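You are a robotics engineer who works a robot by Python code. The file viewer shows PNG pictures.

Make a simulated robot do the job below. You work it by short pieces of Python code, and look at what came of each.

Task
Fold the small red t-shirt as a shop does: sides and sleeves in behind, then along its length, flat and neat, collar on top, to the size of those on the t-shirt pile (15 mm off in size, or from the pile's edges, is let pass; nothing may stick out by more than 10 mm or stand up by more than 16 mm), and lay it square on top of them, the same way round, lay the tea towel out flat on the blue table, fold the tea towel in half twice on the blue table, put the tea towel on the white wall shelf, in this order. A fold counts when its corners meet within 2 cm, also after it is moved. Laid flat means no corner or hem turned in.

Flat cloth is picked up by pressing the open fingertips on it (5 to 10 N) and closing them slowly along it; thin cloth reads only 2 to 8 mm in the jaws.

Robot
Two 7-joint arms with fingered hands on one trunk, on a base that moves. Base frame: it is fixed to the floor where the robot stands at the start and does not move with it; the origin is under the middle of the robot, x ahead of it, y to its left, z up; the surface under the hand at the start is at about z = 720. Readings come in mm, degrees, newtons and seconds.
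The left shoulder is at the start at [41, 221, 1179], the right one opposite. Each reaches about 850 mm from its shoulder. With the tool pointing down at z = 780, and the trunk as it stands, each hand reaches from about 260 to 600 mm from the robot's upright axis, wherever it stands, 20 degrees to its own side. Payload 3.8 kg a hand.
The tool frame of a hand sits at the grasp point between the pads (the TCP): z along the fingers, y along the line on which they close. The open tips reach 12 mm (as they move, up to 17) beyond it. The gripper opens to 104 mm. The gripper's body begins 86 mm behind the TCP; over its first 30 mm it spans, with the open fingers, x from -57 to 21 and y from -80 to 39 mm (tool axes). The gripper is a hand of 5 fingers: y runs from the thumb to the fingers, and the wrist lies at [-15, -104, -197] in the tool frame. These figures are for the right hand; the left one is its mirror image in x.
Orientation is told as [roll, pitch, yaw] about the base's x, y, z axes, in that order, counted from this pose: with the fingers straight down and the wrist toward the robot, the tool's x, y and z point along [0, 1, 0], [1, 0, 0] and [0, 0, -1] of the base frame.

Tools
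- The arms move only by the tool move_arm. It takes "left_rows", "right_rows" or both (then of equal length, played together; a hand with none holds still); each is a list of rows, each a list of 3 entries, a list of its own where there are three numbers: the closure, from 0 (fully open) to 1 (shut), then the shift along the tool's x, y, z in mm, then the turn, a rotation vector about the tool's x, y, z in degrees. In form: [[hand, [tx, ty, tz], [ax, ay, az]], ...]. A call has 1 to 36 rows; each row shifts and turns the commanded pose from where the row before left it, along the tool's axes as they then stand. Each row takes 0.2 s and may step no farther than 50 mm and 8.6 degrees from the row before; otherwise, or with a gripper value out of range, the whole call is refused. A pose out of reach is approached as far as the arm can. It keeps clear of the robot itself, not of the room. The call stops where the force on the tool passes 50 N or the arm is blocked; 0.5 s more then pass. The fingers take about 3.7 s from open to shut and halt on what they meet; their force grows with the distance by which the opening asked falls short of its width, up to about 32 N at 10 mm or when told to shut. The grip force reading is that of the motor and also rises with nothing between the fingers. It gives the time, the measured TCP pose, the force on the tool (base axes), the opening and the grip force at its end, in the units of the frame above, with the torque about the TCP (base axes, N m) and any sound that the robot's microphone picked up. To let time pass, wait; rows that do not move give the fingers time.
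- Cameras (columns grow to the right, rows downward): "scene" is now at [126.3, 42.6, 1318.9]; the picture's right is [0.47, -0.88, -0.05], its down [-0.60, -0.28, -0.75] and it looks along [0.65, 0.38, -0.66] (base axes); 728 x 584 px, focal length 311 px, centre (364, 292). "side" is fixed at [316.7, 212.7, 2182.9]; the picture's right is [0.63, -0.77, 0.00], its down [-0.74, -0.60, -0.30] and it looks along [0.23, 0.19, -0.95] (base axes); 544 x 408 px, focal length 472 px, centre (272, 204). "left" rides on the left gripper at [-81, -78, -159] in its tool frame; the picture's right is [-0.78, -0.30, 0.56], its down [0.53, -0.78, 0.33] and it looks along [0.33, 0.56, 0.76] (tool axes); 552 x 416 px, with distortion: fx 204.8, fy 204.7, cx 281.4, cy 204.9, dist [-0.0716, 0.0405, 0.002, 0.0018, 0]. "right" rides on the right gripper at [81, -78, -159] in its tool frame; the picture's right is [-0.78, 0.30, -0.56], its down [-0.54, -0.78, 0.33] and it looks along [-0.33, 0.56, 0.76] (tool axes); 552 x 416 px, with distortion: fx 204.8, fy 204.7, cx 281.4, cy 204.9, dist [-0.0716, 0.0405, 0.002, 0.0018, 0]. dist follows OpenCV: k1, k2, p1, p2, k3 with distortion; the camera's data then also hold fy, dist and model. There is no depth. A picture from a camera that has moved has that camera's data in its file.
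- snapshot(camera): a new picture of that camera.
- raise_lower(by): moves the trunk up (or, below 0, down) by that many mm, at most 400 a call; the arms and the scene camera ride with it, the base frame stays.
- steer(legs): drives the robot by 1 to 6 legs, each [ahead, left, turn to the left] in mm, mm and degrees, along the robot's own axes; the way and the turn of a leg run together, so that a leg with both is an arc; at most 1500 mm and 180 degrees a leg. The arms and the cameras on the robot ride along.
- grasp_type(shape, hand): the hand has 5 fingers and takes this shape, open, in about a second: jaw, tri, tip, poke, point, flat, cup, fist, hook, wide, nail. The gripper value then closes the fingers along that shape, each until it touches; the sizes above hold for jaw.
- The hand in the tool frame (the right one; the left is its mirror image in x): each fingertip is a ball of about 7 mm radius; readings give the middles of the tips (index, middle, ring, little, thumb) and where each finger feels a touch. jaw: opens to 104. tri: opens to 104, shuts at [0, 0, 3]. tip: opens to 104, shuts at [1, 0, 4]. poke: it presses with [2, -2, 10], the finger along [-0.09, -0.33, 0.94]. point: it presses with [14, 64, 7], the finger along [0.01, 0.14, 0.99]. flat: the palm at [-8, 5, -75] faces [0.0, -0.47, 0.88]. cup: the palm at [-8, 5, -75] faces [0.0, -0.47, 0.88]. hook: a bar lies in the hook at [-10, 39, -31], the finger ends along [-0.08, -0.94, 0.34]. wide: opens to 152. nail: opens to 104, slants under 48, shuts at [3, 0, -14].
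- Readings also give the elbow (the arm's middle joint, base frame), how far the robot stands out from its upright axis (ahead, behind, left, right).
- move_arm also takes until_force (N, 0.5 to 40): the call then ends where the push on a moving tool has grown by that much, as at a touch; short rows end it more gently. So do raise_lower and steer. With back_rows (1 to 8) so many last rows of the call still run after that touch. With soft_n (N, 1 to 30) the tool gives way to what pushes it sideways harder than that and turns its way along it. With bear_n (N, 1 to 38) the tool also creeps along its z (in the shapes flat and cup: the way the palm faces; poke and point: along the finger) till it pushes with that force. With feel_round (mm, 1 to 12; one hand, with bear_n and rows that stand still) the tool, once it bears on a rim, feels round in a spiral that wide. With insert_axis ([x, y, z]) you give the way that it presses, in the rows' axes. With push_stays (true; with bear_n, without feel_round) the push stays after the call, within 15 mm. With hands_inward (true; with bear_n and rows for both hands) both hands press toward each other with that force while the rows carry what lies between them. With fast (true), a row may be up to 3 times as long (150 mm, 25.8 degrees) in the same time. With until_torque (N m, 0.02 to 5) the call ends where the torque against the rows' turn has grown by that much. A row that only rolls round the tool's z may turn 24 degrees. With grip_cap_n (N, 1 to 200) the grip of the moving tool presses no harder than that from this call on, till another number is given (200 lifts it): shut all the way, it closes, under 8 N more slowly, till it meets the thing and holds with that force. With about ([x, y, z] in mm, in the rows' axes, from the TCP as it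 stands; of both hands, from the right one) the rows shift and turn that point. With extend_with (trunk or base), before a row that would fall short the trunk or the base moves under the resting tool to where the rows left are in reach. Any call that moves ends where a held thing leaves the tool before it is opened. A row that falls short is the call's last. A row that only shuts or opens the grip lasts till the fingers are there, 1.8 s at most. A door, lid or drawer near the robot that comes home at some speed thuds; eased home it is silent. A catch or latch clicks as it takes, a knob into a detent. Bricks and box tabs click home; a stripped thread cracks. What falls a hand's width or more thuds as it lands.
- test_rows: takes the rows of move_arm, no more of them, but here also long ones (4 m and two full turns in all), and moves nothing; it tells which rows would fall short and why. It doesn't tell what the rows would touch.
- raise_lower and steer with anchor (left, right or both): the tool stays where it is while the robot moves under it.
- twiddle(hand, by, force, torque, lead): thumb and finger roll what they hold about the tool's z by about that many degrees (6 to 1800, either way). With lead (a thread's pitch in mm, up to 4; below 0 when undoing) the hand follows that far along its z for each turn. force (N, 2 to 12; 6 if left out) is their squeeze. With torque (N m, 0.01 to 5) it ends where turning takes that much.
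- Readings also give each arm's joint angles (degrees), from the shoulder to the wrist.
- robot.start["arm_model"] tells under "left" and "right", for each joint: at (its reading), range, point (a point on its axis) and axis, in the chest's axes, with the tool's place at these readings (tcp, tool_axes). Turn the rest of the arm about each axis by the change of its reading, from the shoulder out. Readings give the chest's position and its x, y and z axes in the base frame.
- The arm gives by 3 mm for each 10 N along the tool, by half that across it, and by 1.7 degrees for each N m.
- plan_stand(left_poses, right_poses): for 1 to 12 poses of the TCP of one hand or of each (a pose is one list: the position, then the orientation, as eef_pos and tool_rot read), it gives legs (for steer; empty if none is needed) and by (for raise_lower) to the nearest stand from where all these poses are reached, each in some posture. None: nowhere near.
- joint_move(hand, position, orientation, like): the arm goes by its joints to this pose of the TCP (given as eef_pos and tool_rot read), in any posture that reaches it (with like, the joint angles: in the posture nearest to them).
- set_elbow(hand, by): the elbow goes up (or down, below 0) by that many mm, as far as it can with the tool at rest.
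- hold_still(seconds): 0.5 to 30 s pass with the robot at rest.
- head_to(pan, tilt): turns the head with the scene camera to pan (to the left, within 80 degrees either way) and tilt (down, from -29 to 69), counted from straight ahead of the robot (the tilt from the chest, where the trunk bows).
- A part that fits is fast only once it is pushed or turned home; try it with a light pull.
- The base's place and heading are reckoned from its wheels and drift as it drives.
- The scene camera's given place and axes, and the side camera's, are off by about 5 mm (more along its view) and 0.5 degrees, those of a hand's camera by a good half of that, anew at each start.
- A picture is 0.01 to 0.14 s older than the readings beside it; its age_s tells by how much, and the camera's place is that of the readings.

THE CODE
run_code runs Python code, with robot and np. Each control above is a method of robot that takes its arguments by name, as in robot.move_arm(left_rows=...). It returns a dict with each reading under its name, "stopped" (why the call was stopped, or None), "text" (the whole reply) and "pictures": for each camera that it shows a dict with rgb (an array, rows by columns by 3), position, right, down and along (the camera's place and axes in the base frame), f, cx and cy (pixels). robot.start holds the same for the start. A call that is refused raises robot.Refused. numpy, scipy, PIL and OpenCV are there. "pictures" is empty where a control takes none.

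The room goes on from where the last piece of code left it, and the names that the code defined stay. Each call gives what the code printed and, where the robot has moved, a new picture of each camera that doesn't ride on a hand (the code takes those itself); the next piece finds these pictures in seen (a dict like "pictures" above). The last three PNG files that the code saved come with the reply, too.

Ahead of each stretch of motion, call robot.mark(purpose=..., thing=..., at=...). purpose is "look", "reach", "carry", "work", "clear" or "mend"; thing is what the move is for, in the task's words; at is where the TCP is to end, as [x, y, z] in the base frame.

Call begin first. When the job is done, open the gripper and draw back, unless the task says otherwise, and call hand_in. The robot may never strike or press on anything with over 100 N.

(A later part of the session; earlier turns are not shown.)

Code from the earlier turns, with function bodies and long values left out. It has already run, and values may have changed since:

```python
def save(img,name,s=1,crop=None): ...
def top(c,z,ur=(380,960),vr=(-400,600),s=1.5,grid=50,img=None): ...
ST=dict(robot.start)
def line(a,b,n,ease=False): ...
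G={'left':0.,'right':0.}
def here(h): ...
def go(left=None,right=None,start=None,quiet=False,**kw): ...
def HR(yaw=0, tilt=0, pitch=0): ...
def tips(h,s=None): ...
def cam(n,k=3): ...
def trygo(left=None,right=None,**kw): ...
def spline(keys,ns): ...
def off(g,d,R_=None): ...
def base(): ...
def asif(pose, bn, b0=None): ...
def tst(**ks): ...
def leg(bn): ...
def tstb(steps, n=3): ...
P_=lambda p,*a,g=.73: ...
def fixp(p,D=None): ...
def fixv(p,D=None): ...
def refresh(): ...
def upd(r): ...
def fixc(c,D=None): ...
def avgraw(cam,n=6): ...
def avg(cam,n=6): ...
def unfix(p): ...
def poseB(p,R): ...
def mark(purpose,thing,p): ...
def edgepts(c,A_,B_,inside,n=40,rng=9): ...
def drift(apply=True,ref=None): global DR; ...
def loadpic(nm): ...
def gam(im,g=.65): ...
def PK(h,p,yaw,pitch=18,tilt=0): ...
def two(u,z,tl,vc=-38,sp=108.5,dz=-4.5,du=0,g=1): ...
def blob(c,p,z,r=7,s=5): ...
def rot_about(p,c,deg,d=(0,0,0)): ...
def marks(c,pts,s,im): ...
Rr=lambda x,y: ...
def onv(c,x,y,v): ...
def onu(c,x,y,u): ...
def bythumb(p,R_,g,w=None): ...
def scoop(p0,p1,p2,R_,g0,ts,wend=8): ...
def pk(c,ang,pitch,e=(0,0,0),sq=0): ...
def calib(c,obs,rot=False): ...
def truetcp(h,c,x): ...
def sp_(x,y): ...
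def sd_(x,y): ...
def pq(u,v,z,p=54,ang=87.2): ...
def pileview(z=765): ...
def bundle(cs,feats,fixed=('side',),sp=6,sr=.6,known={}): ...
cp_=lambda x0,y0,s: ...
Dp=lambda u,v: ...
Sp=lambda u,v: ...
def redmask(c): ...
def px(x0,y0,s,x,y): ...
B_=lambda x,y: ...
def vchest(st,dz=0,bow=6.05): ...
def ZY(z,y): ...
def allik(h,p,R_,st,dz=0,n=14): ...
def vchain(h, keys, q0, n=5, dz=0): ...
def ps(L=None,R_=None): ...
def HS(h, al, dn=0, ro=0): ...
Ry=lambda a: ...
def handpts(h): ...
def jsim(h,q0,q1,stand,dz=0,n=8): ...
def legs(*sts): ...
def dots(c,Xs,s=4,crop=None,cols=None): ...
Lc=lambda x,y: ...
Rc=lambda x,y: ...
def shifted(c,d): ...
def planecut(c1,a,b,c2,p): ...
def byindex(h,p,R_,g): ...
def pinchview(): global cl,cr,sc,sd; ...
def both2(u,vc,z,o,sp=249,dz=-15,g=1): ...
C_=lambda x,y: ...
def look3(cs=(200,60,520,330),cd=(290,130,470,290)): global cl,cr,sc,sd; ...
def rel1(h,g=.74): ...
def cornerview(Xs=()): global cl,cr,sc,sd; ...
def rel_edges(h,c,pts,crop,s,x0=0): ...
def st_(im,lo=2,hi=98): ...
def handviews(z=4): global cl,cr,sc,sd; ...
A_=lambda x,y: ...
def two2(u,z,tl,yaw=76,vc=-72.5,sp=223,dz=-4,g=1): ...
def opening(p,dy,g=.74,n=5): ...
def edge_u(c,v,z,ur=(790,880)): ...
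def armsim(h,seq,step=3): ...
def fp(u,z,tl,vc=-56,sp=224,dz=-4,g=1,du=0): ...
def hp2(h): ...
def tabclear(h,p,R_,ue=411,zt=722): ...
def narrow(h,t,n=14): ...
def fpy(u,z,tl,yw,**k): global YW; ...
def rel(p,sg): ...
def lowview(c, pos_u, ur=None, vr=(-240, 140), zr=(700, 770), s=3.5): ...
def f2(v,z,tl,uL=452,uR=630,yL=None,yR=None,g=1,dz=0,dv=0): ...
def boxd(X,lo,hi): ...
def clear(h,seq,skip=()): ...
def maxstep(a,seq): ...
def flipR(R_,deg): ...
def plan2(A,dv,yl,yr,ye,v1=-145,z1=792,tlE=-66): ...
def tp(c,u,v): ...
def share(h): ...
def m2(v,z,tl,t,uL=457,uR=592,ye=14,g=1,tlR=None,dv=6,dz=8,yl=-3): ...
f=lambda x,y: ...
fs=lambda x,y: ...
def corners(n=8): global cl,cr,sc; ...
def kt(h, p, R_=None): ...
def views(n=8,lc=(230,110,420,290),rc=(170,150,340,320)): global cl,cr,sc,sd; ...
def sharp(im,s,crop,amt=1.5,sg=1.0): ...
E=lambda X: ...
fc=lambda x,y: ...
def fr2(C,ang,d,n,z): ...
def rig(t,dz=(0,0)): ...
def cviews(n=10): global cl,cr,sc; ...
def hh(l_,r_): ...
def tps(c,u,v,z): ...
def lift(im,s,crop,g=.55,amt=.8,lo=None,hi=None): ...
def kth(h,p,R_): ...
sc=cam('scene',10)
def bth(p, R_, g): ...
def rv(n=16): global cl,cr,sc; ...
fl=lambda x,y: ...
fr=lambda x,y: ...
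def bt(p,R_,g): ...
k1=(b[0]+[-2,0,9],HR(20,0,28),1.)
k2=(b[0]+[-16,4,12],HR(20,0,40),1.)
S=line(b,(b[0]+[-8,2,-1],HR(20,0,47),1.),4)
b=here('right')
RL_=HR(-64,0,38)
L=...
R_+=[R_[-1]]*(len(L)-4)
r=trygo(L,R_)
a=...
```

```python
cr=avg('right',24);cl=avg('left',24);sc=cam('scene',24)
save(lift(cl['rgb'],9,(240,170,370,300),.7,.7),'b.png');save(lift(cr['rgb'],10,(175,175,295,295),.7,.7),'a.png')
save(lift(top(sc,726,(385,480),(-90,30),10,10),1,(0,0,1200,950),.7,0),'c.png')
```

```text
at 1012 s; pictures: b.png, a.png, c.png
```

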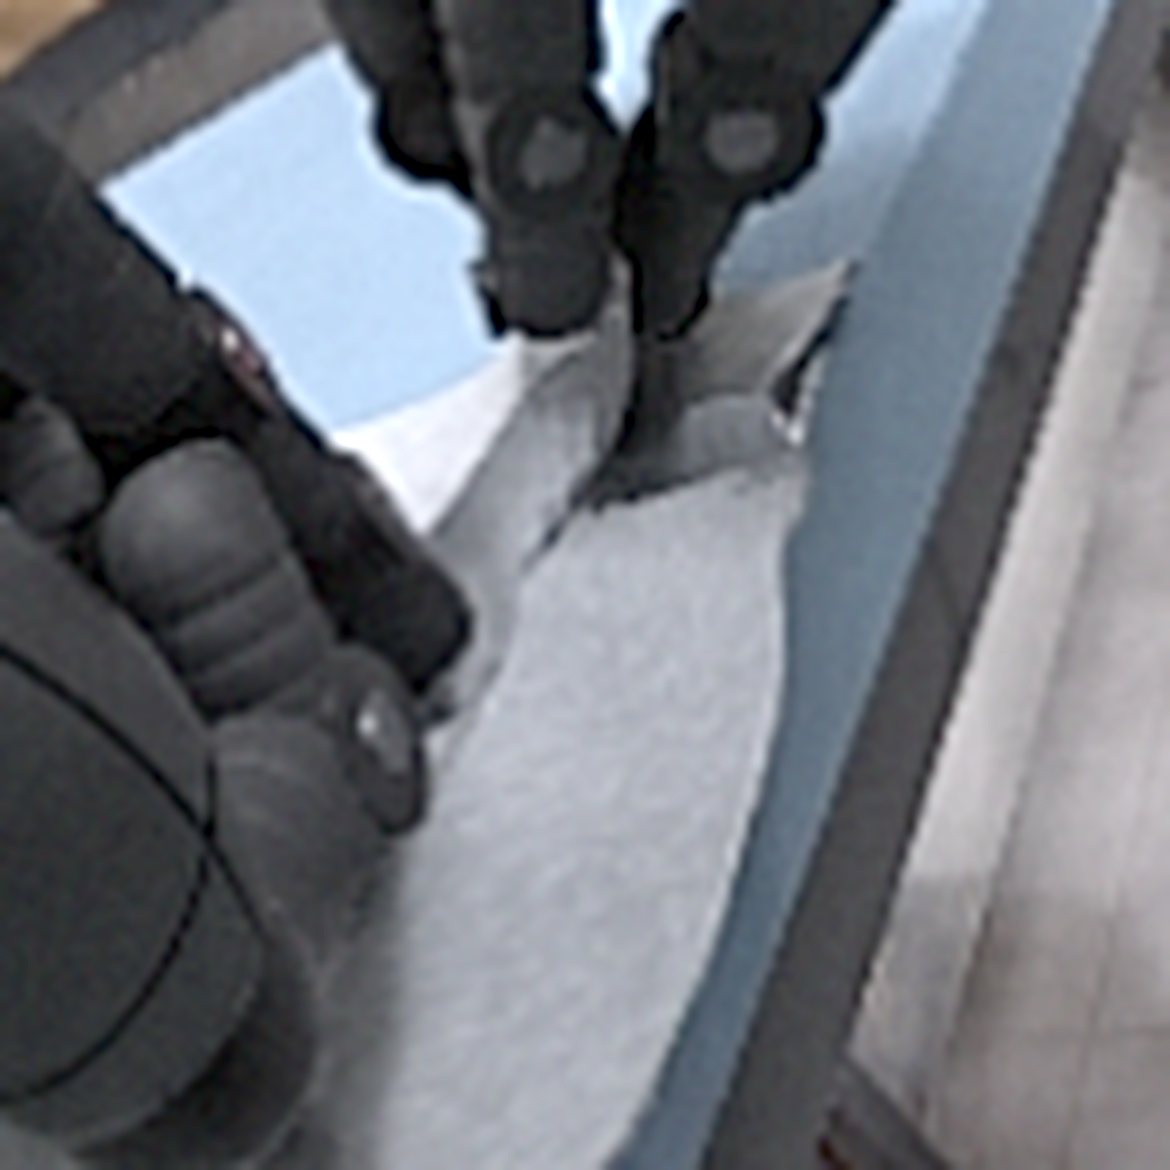

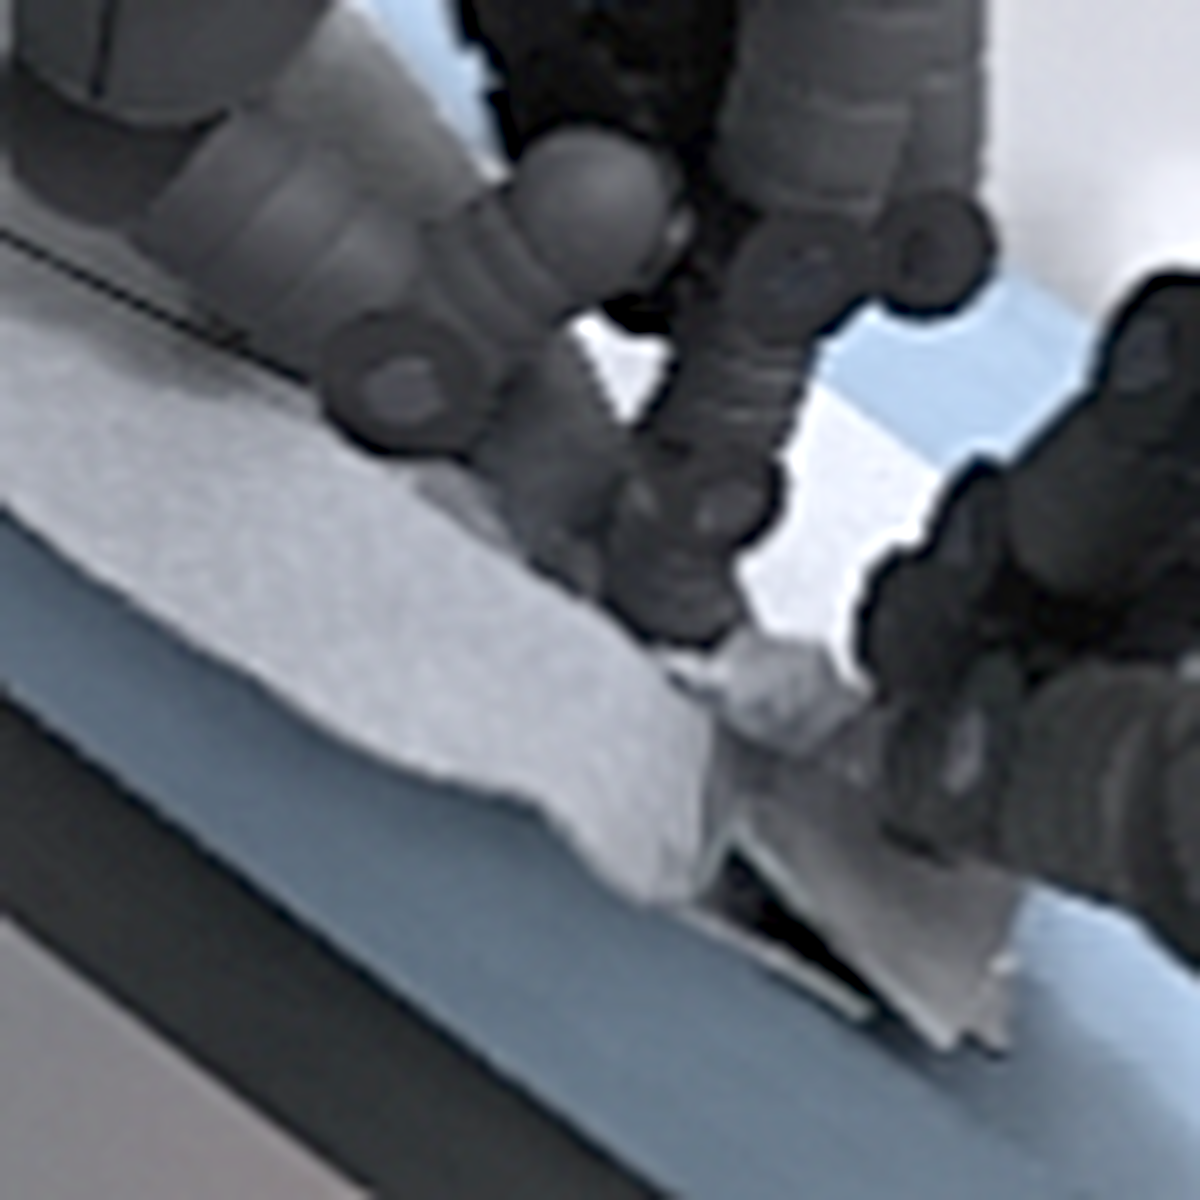

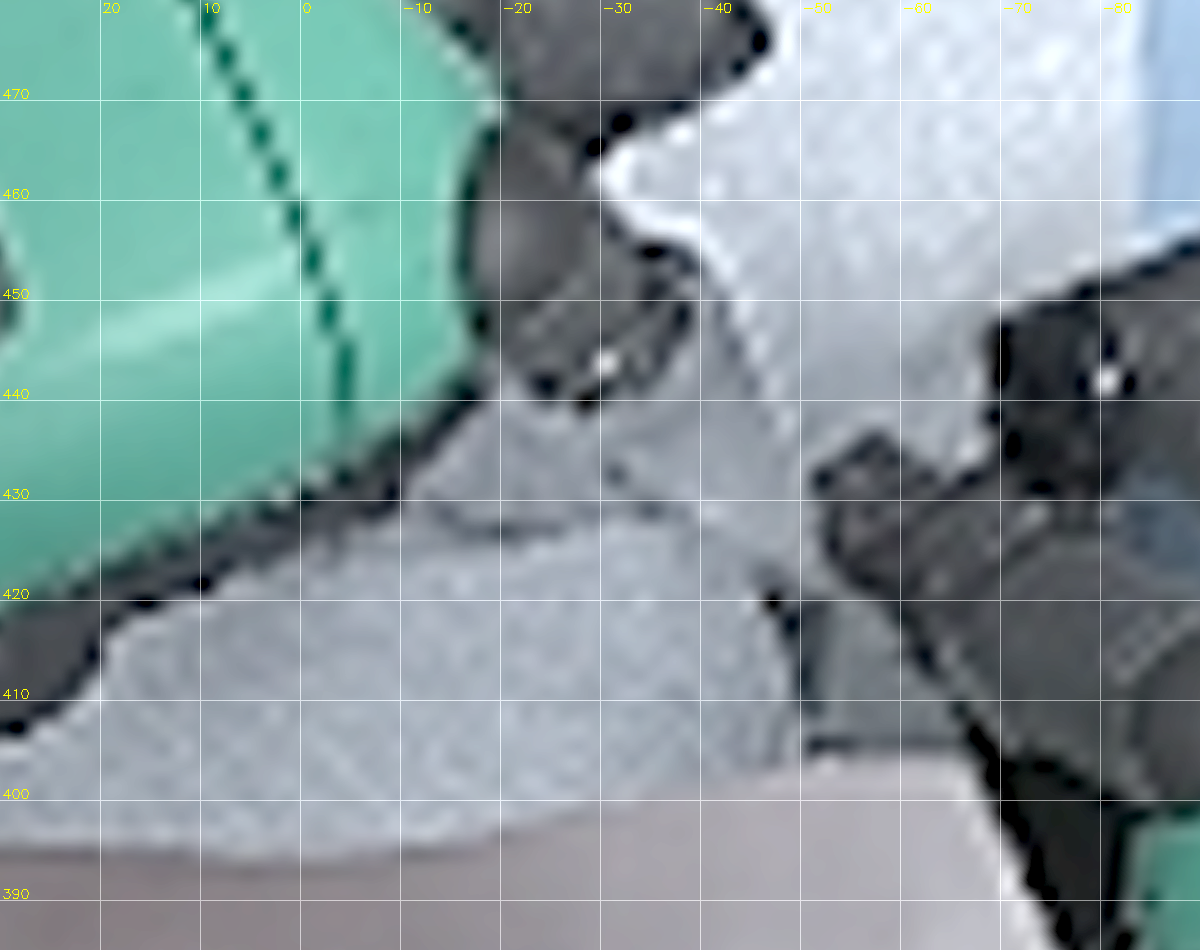

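```python
a=here('left')
L=spline([a,off(a,[-2,0,8]),off(a,[-7,0,22]),off(a,[-4,0,36])],[2,3,3])
mark('mend','tea towel: edge turned back by the fingertip',L[-1][0])
r=trygo(L);print(tips('left')[0].round(1))
def rv(n=12):
    global cl,cr,sc
    cr=avg('right',n);cl=avg('left',n);sc=cam('scene',n)
    save(lift(cl['rgb'],8,(230,170,380,310),.7,.7),'b.png');save(lift(cr['rgb'],10,(175,175,295,295),.7,.7),'a.png')
    save(lift(top(sc,726,(380,570),(-110,50),6,10),1,(0,0,960,1140),.7,0),'c.png')
rv()
```

```text
t 1013.6 stopped None
  left T [442.8 -23.7 767.8] rpyT [ -0.1 -37.7 -64. ] F [ 0.8 -1.2  0.3] w 0.0 gf 0.0 q [ 18.  42. -68. 112.   2.  -3.  25.] elb [224. 447. 956.]
  right T [414.  -61.4 745. ] rpyT [  0.1 -46.5  20. ] F [-0.4  0.4  0.3] w 0.0 gf 4.2 q [-47.  14. -11. 116.  -4.  22.   3.] elb [ -41. -238.  990.]
[440.8 -26.6 764.7]
at 1014 s; pictures: scene, side, b.png, a.png, c.png
```

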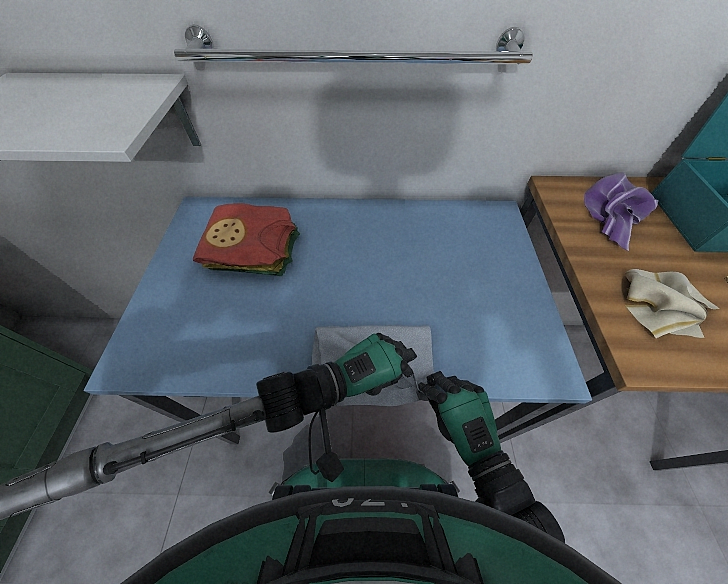

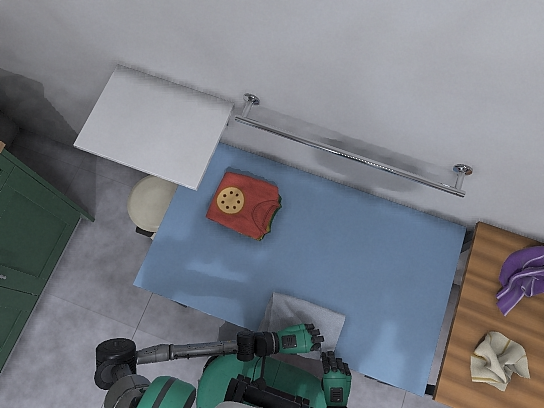

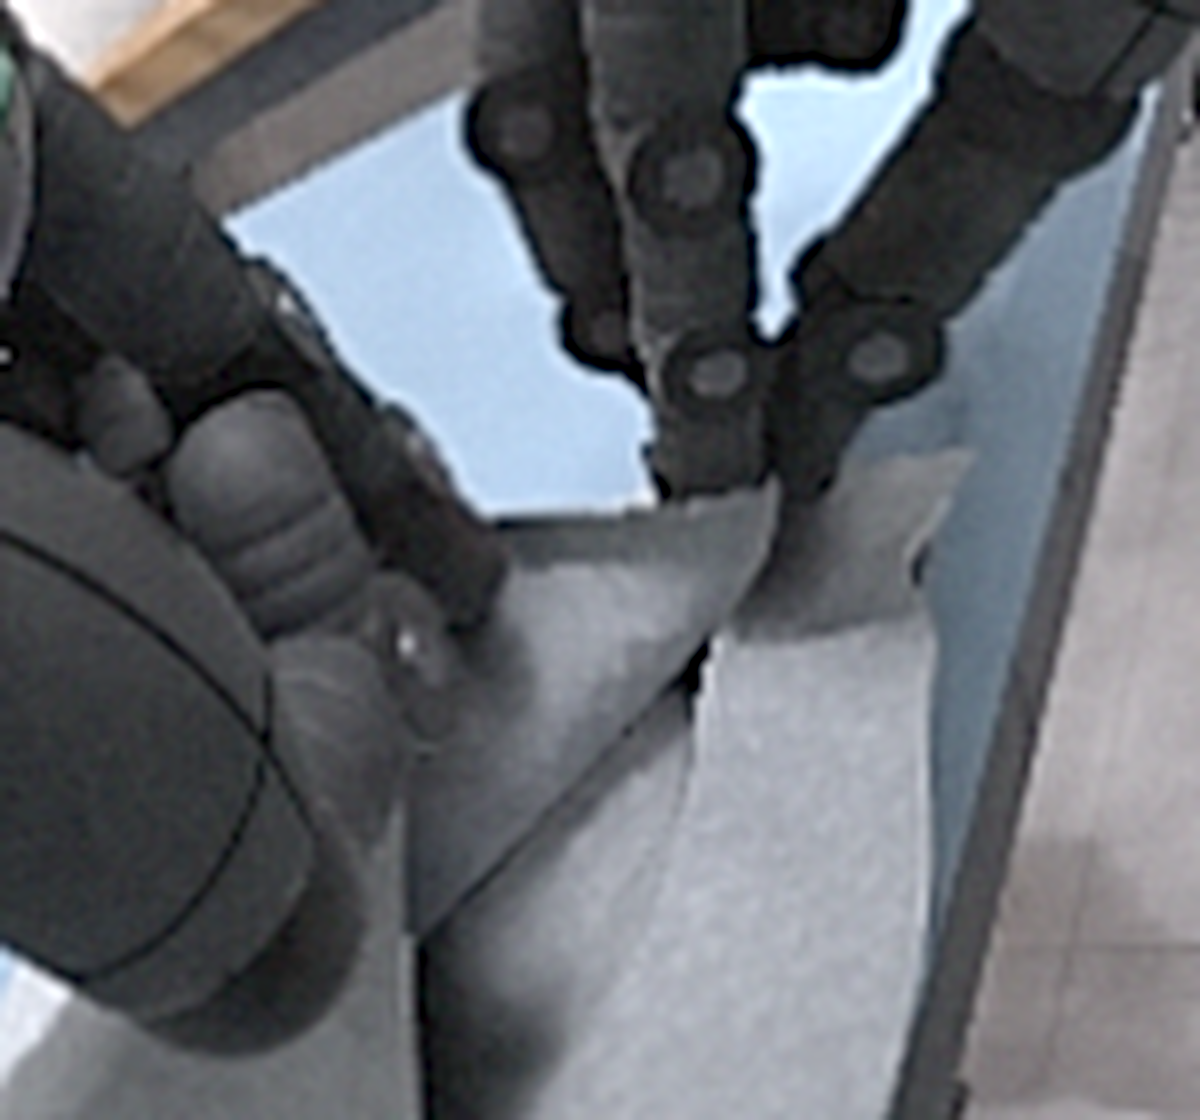

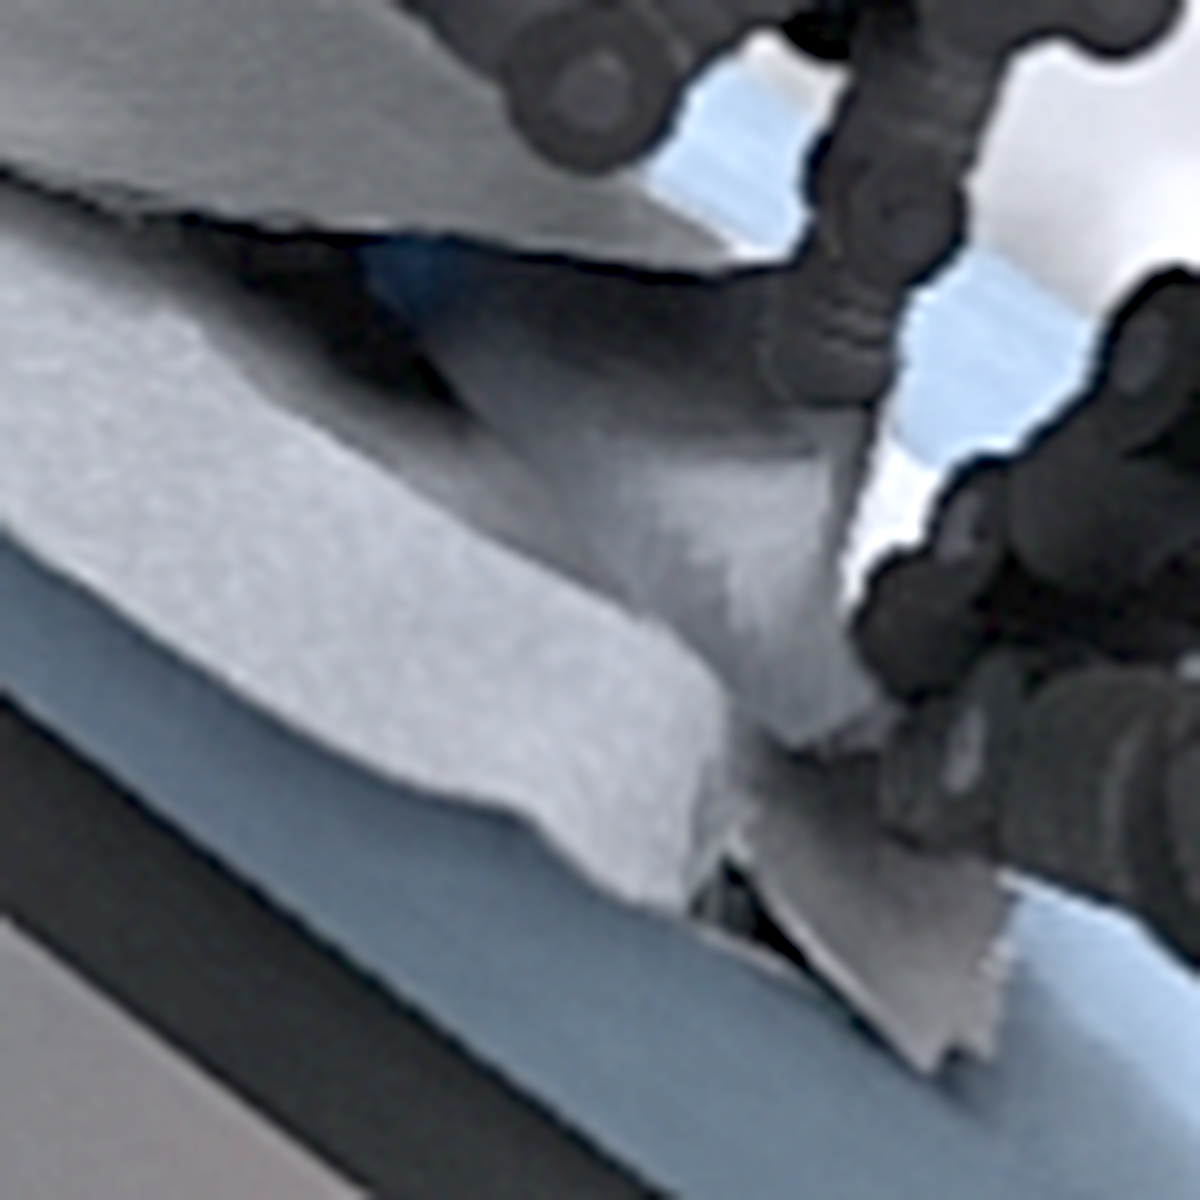

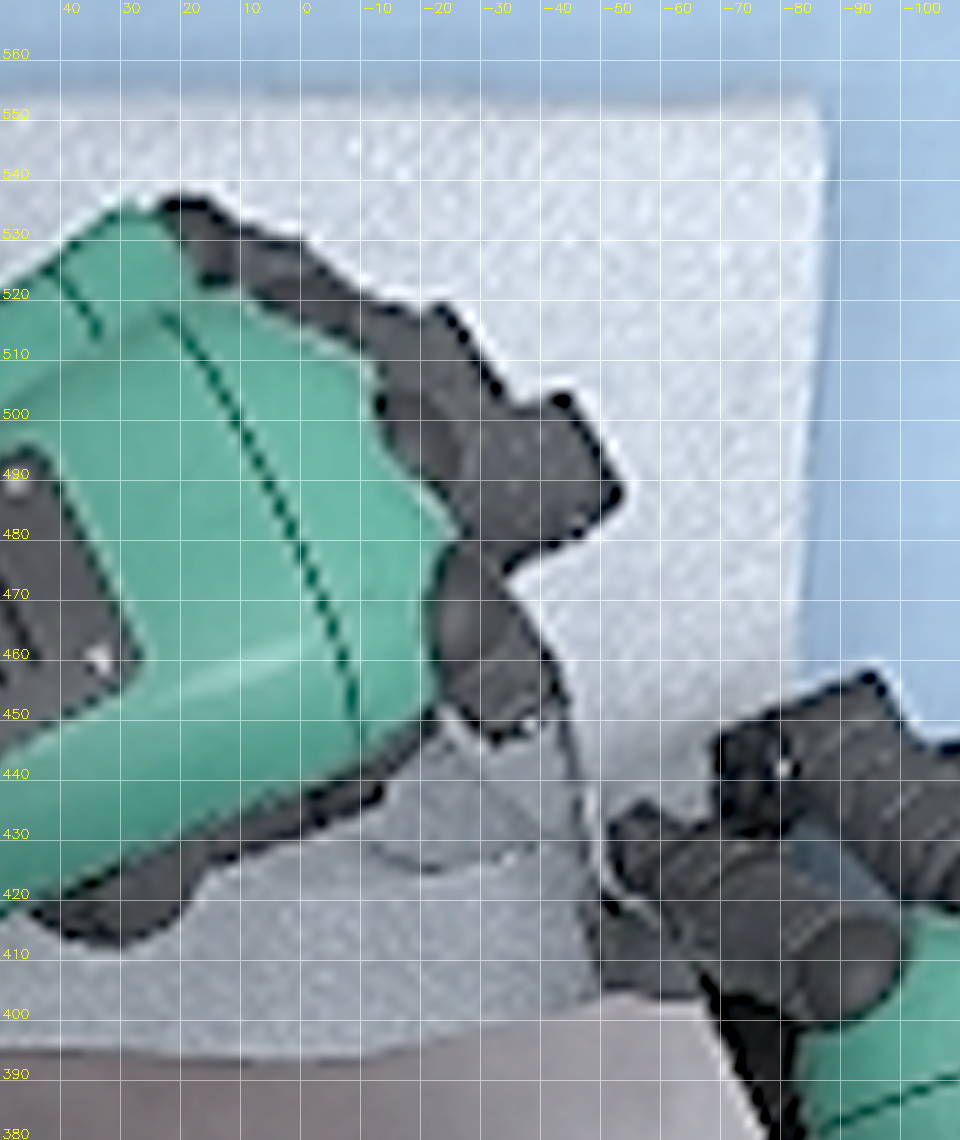

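```python
a=here('left');RL_=HR(-64,0,38)
L=spline([a,kt('left',[420,-23,756],RL_),kt('left',[398,-18,743],RL_)],[4,4])
r=trygo(L);print(tips('left')[0].round(1))
rv()
```

```text
t 1015.7 stopped None
  left T [399.9 -15.3 746.5] rpyT [  0.  -37.7 -63.9] F [ 0.9 -1.4  0.5] w 0.0 gf 0.2 q [  7.  42. -64. 113.  -2.  -0.  21.] elb [180. 449. 950.]
  right T [414.  -61.4 744.9] rpyT [  0.1 -46.5  20. ] F [-0.4  0.4  0.4] w 0.0 gf 4.2 q [-47.  14. -11. 116.  -4.  22.   3.] elb [ -41. -238.  990.]
[397.9 -18.2 743.4]
at 1016 s; pictures: scene, side, b.png, a.png, c.png
```

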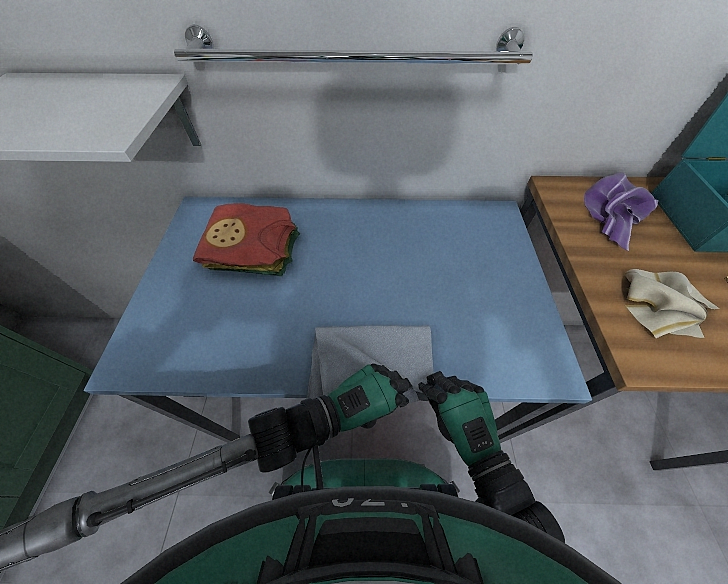

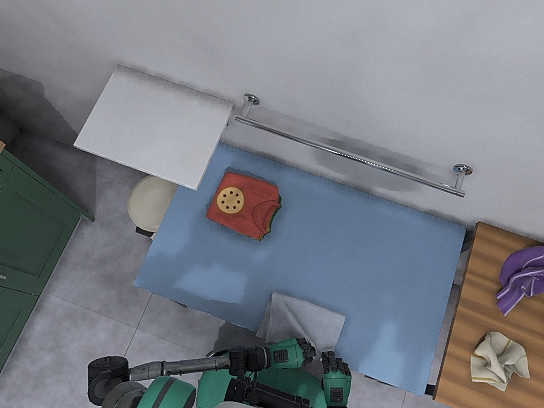

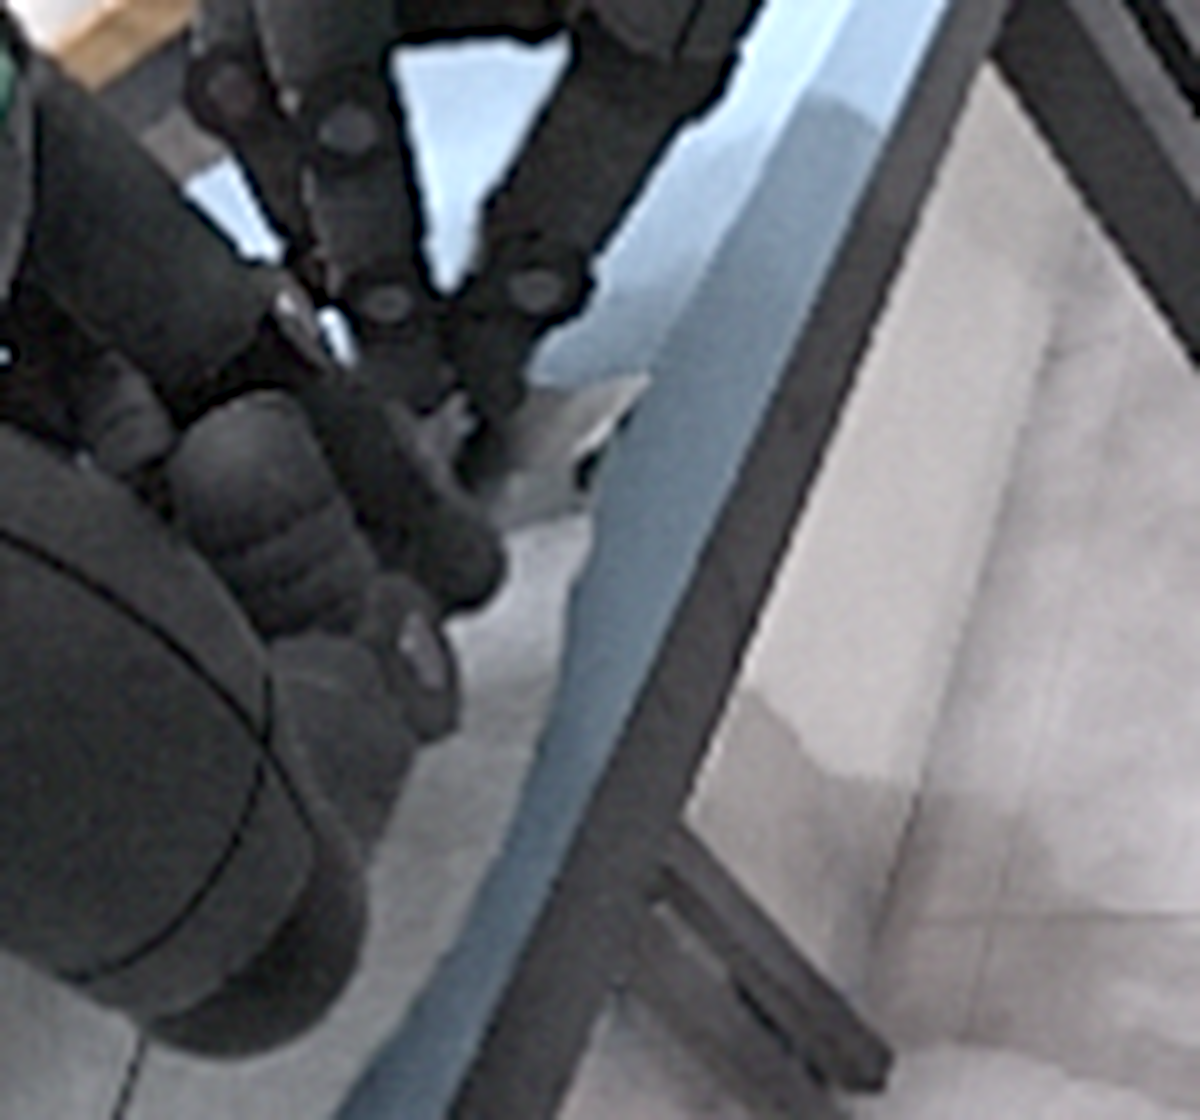

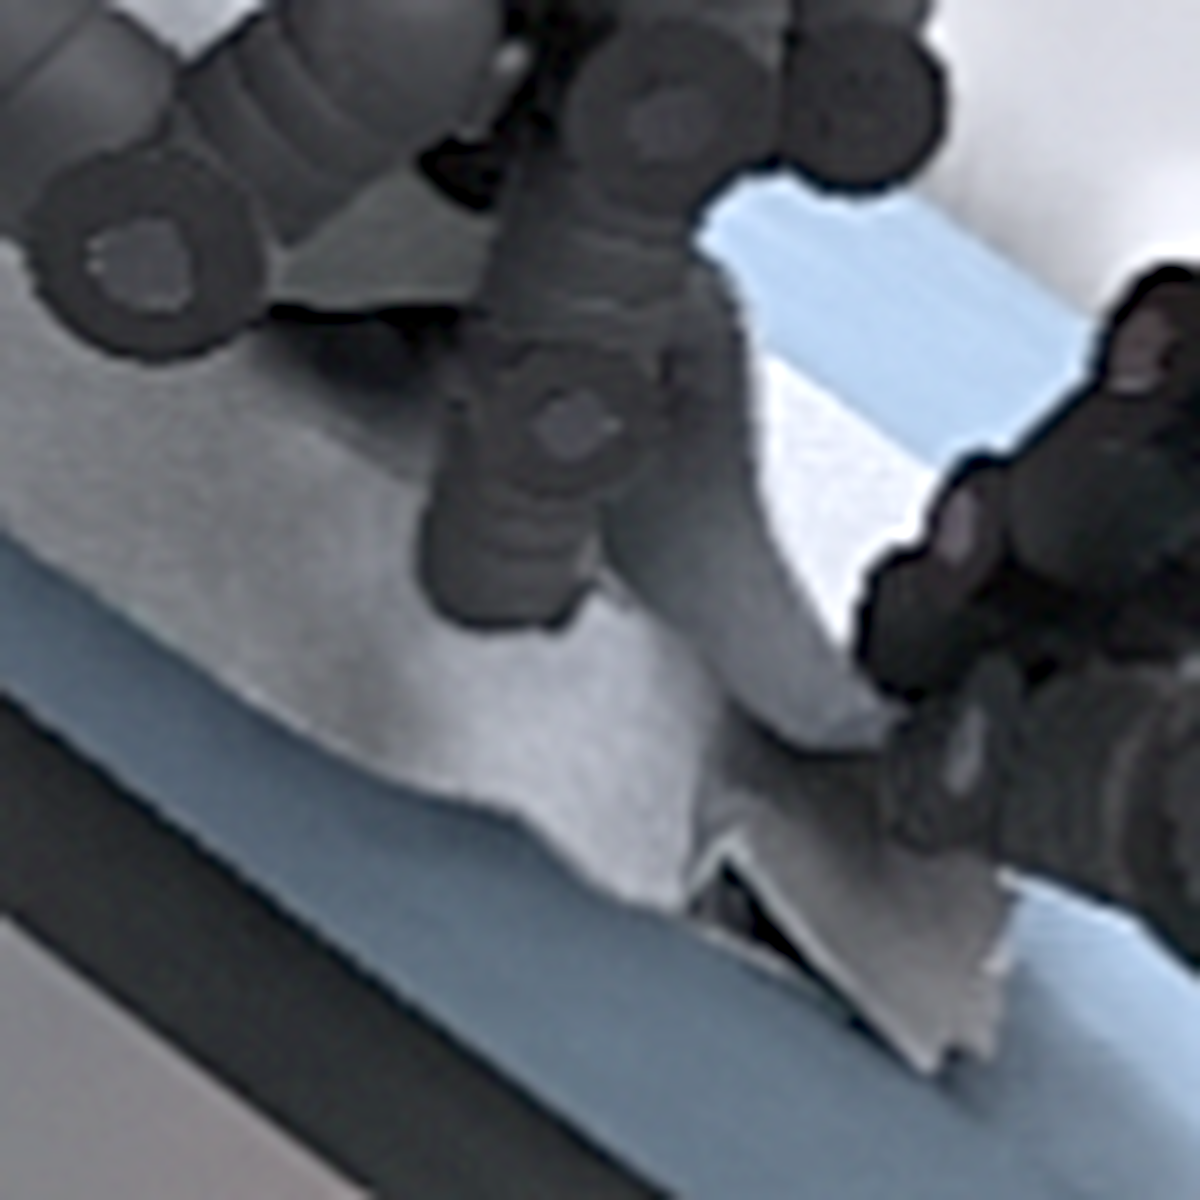

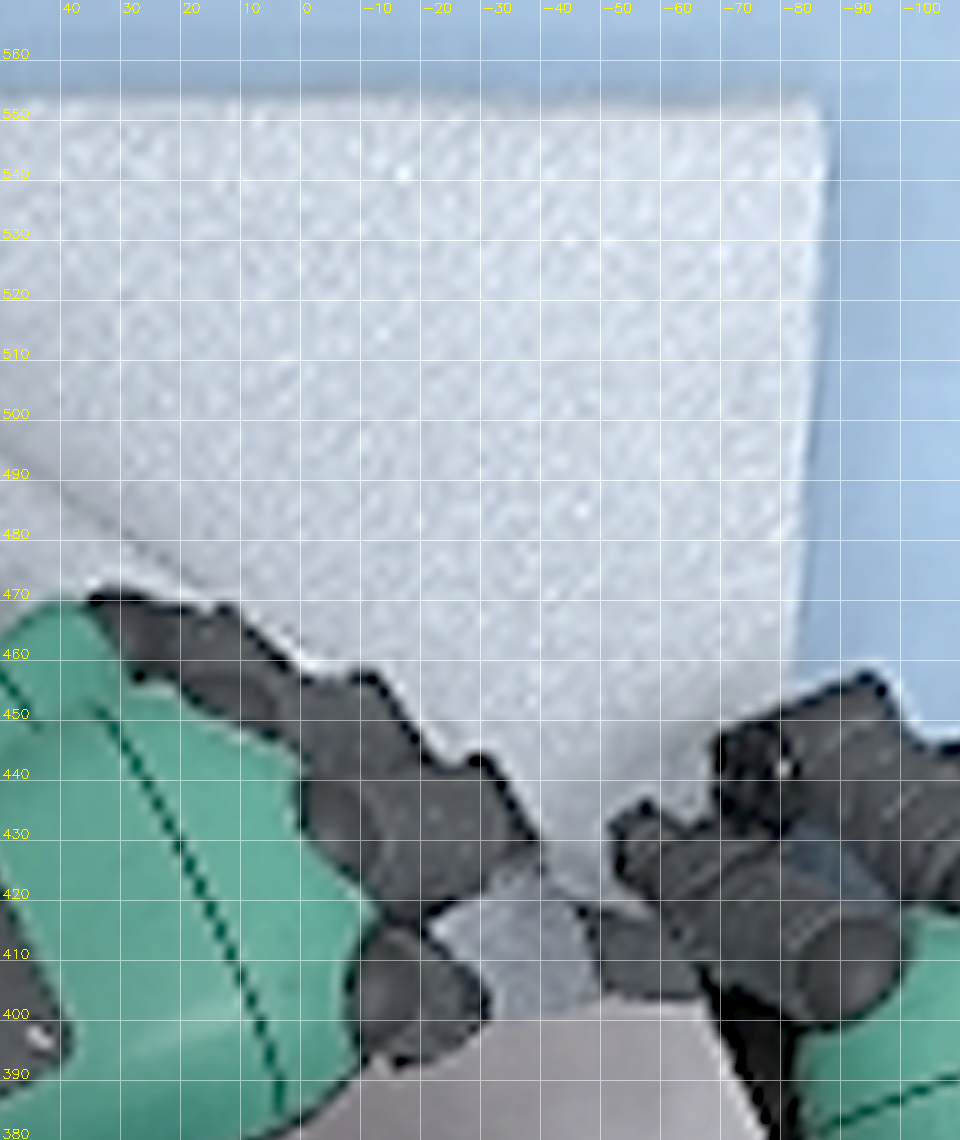

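```python
sd=cam('side',12)
save(lift(top(sc,726,(360,590),(-120,190),3.8,10),1,(0,0,1178,874),.7,0),'c.png')
save(lift(top(sd,726,(360,590),(-120,190),3.8,10),1,(0,0,1178,874),.7,0),'b.png')
save(lift(cr['rgb'],5,(90,110,330,310),.7,.7),'a.png')
```

```text
at 1016 s; pictures: c.png, b.png, a.png
```

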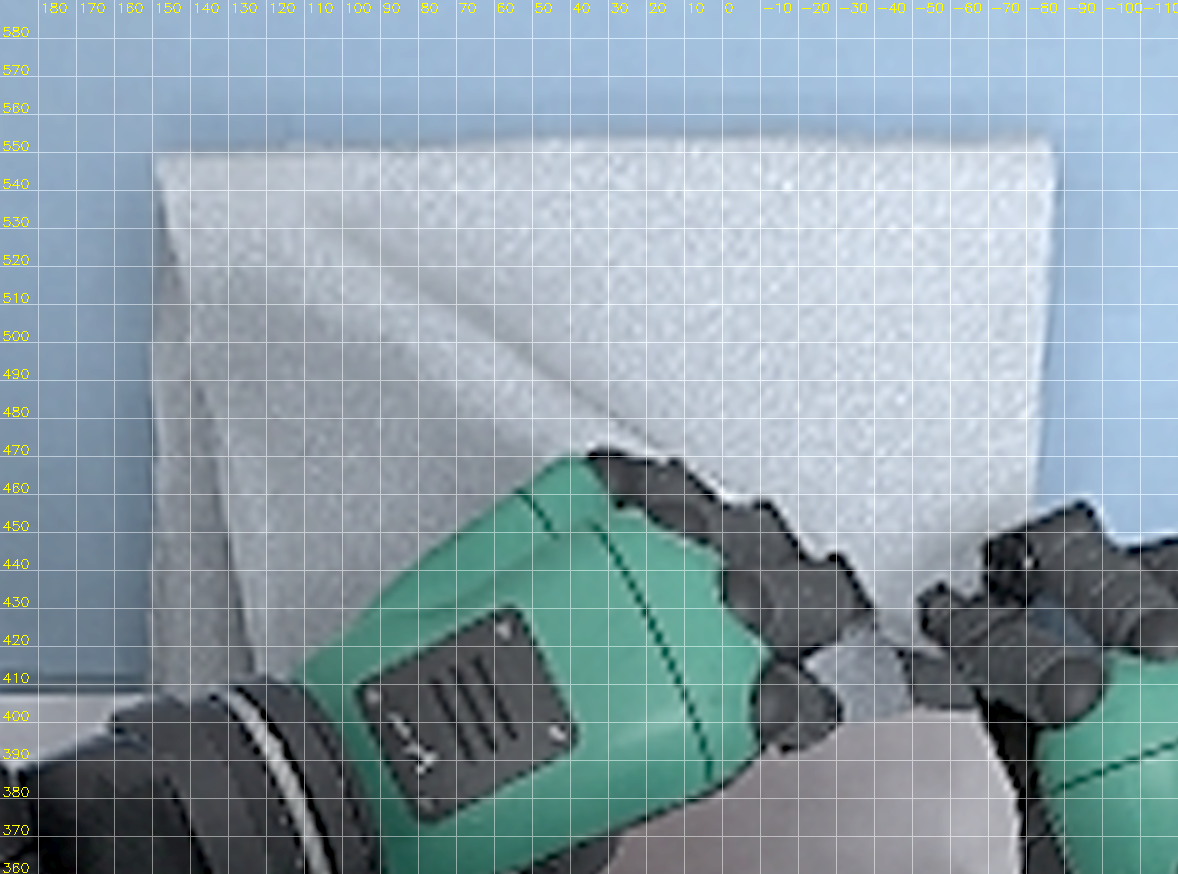

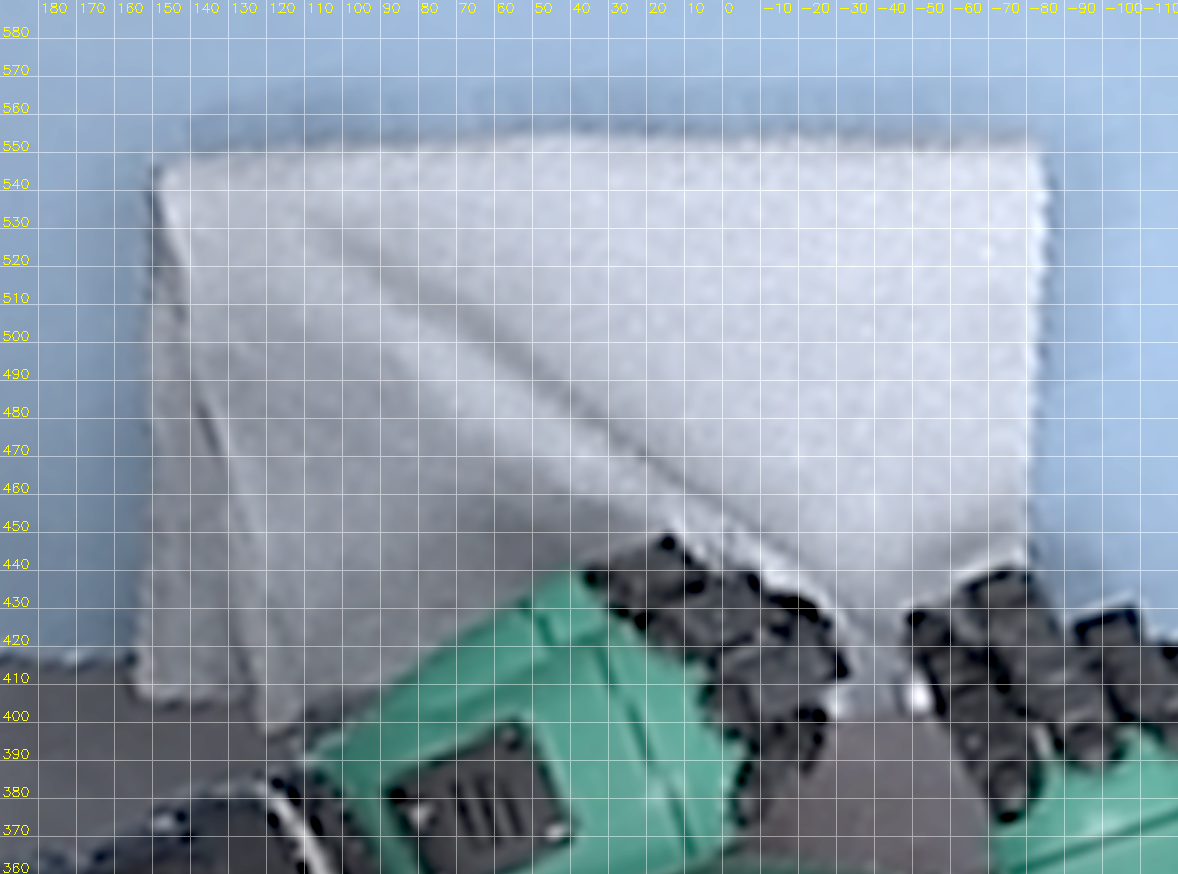

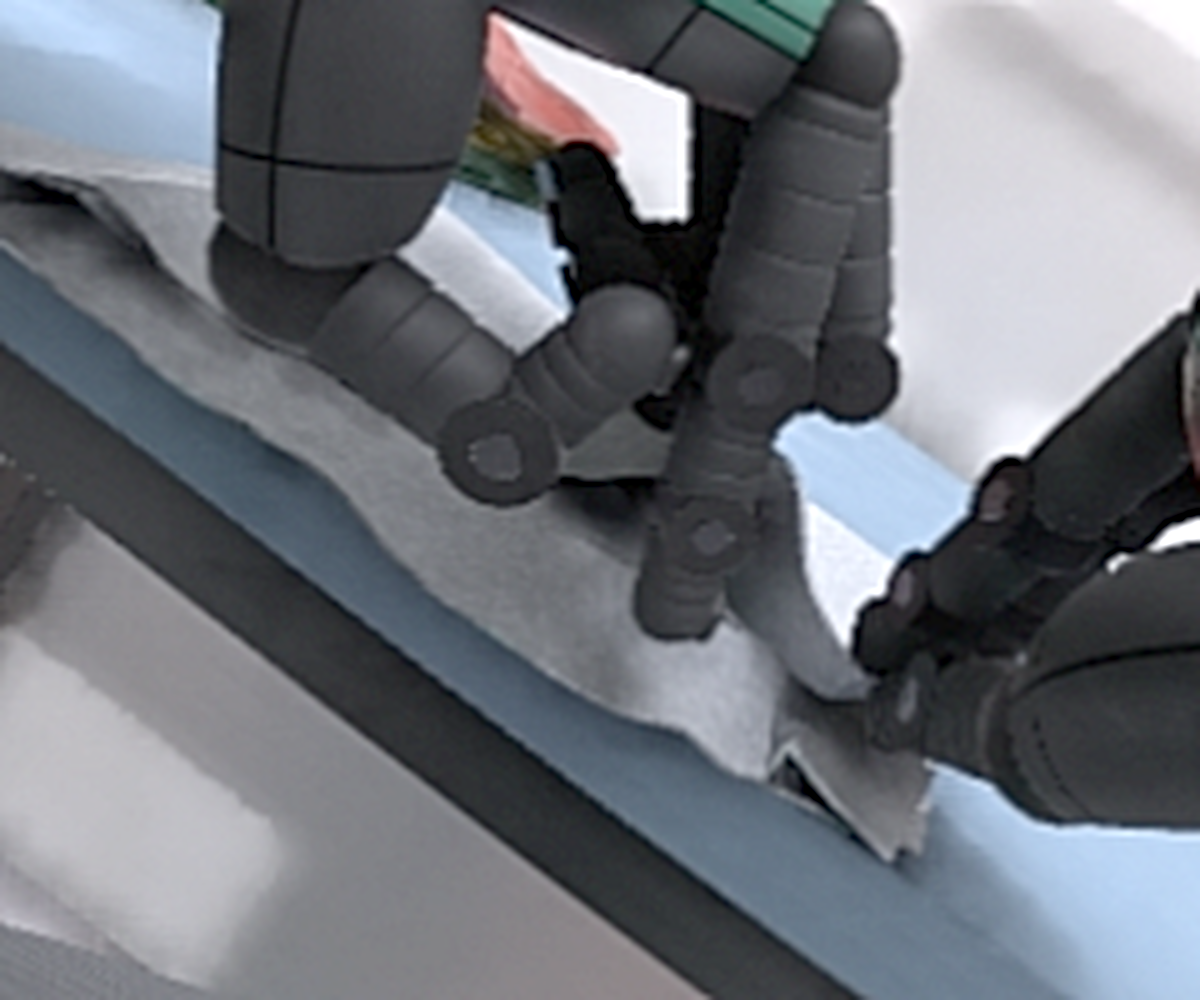

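```python
a=here('left');b=here('right');RL_=HR(-66,0,36)
L=spline([a,kt('left',[388,-8,752]),kt('left',[392,40,775],RL_),kt('left',[420,98,765],RL_),kt('left',[427,104,742],RL_)],[2,3,4,3])
R_=line(b,off(b,[0,0,-10.5]),8,True);R_+=[R_[-1]]*(len(L)-8)
print(maxstep(a,L),tst(left=[L[4],L[-1],kt('left',[427,104,731],RL_),kt('left',[429,135,731],RL_)])[:200])
mark('mend','tea towel: left corner of the top half',L[-1][0])
r=trygo(L,R_);print(tips('left')[0].round(1),tips('right').round(1)[[0,1,4]])
def rv2(n=12):
    global cl,cr,sc
    cr=avg('right',n);cl=avg('left',n);sc=cam('scene',n)
    save(lift(cl['rgb'],5,(210,130,450,350),.7,.7),'b.png');save(lift(cr['rgb'],5,(90,110,330,310),.7,.7),'a.png')
    save(lift(top(sc,726,(360,590),(-120,190),3.8,10),1,(0,0,1178,874),.7,0),'c.png')
rv2()
```

```text
(np.float64(20.6), np.float64(0.9)) every row is in reach
t 1018.5 stopped None
  left T [429.3 106.5 745.5] rpyT [  0.3 -36.5 -66.4] F [ 0.8 -1.1  0.4] w 0.0 gf 0.1 q [ 15.  62. -66. 113.   3.  16.  29.] elb [ 201.  517. 1027.]
  right T [413.7 -61.6 734.4] rpyT [  0.1 -46.5  20. ] F [-0.8  1.1  1. ] w 0.0 gf 3.9 q [-46.  14. -12. 113.  -4.  24.   3.] elb [ -37. -237.  985.]
[427.1 103.8 742.3] [[414.8 -51.6 733.7]
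 [422.5 -67.6 732.1]
 [412.3 -63.1 725. ]]
at 1018 s; pictures: scene, side, b.png, a.png, c.png
```

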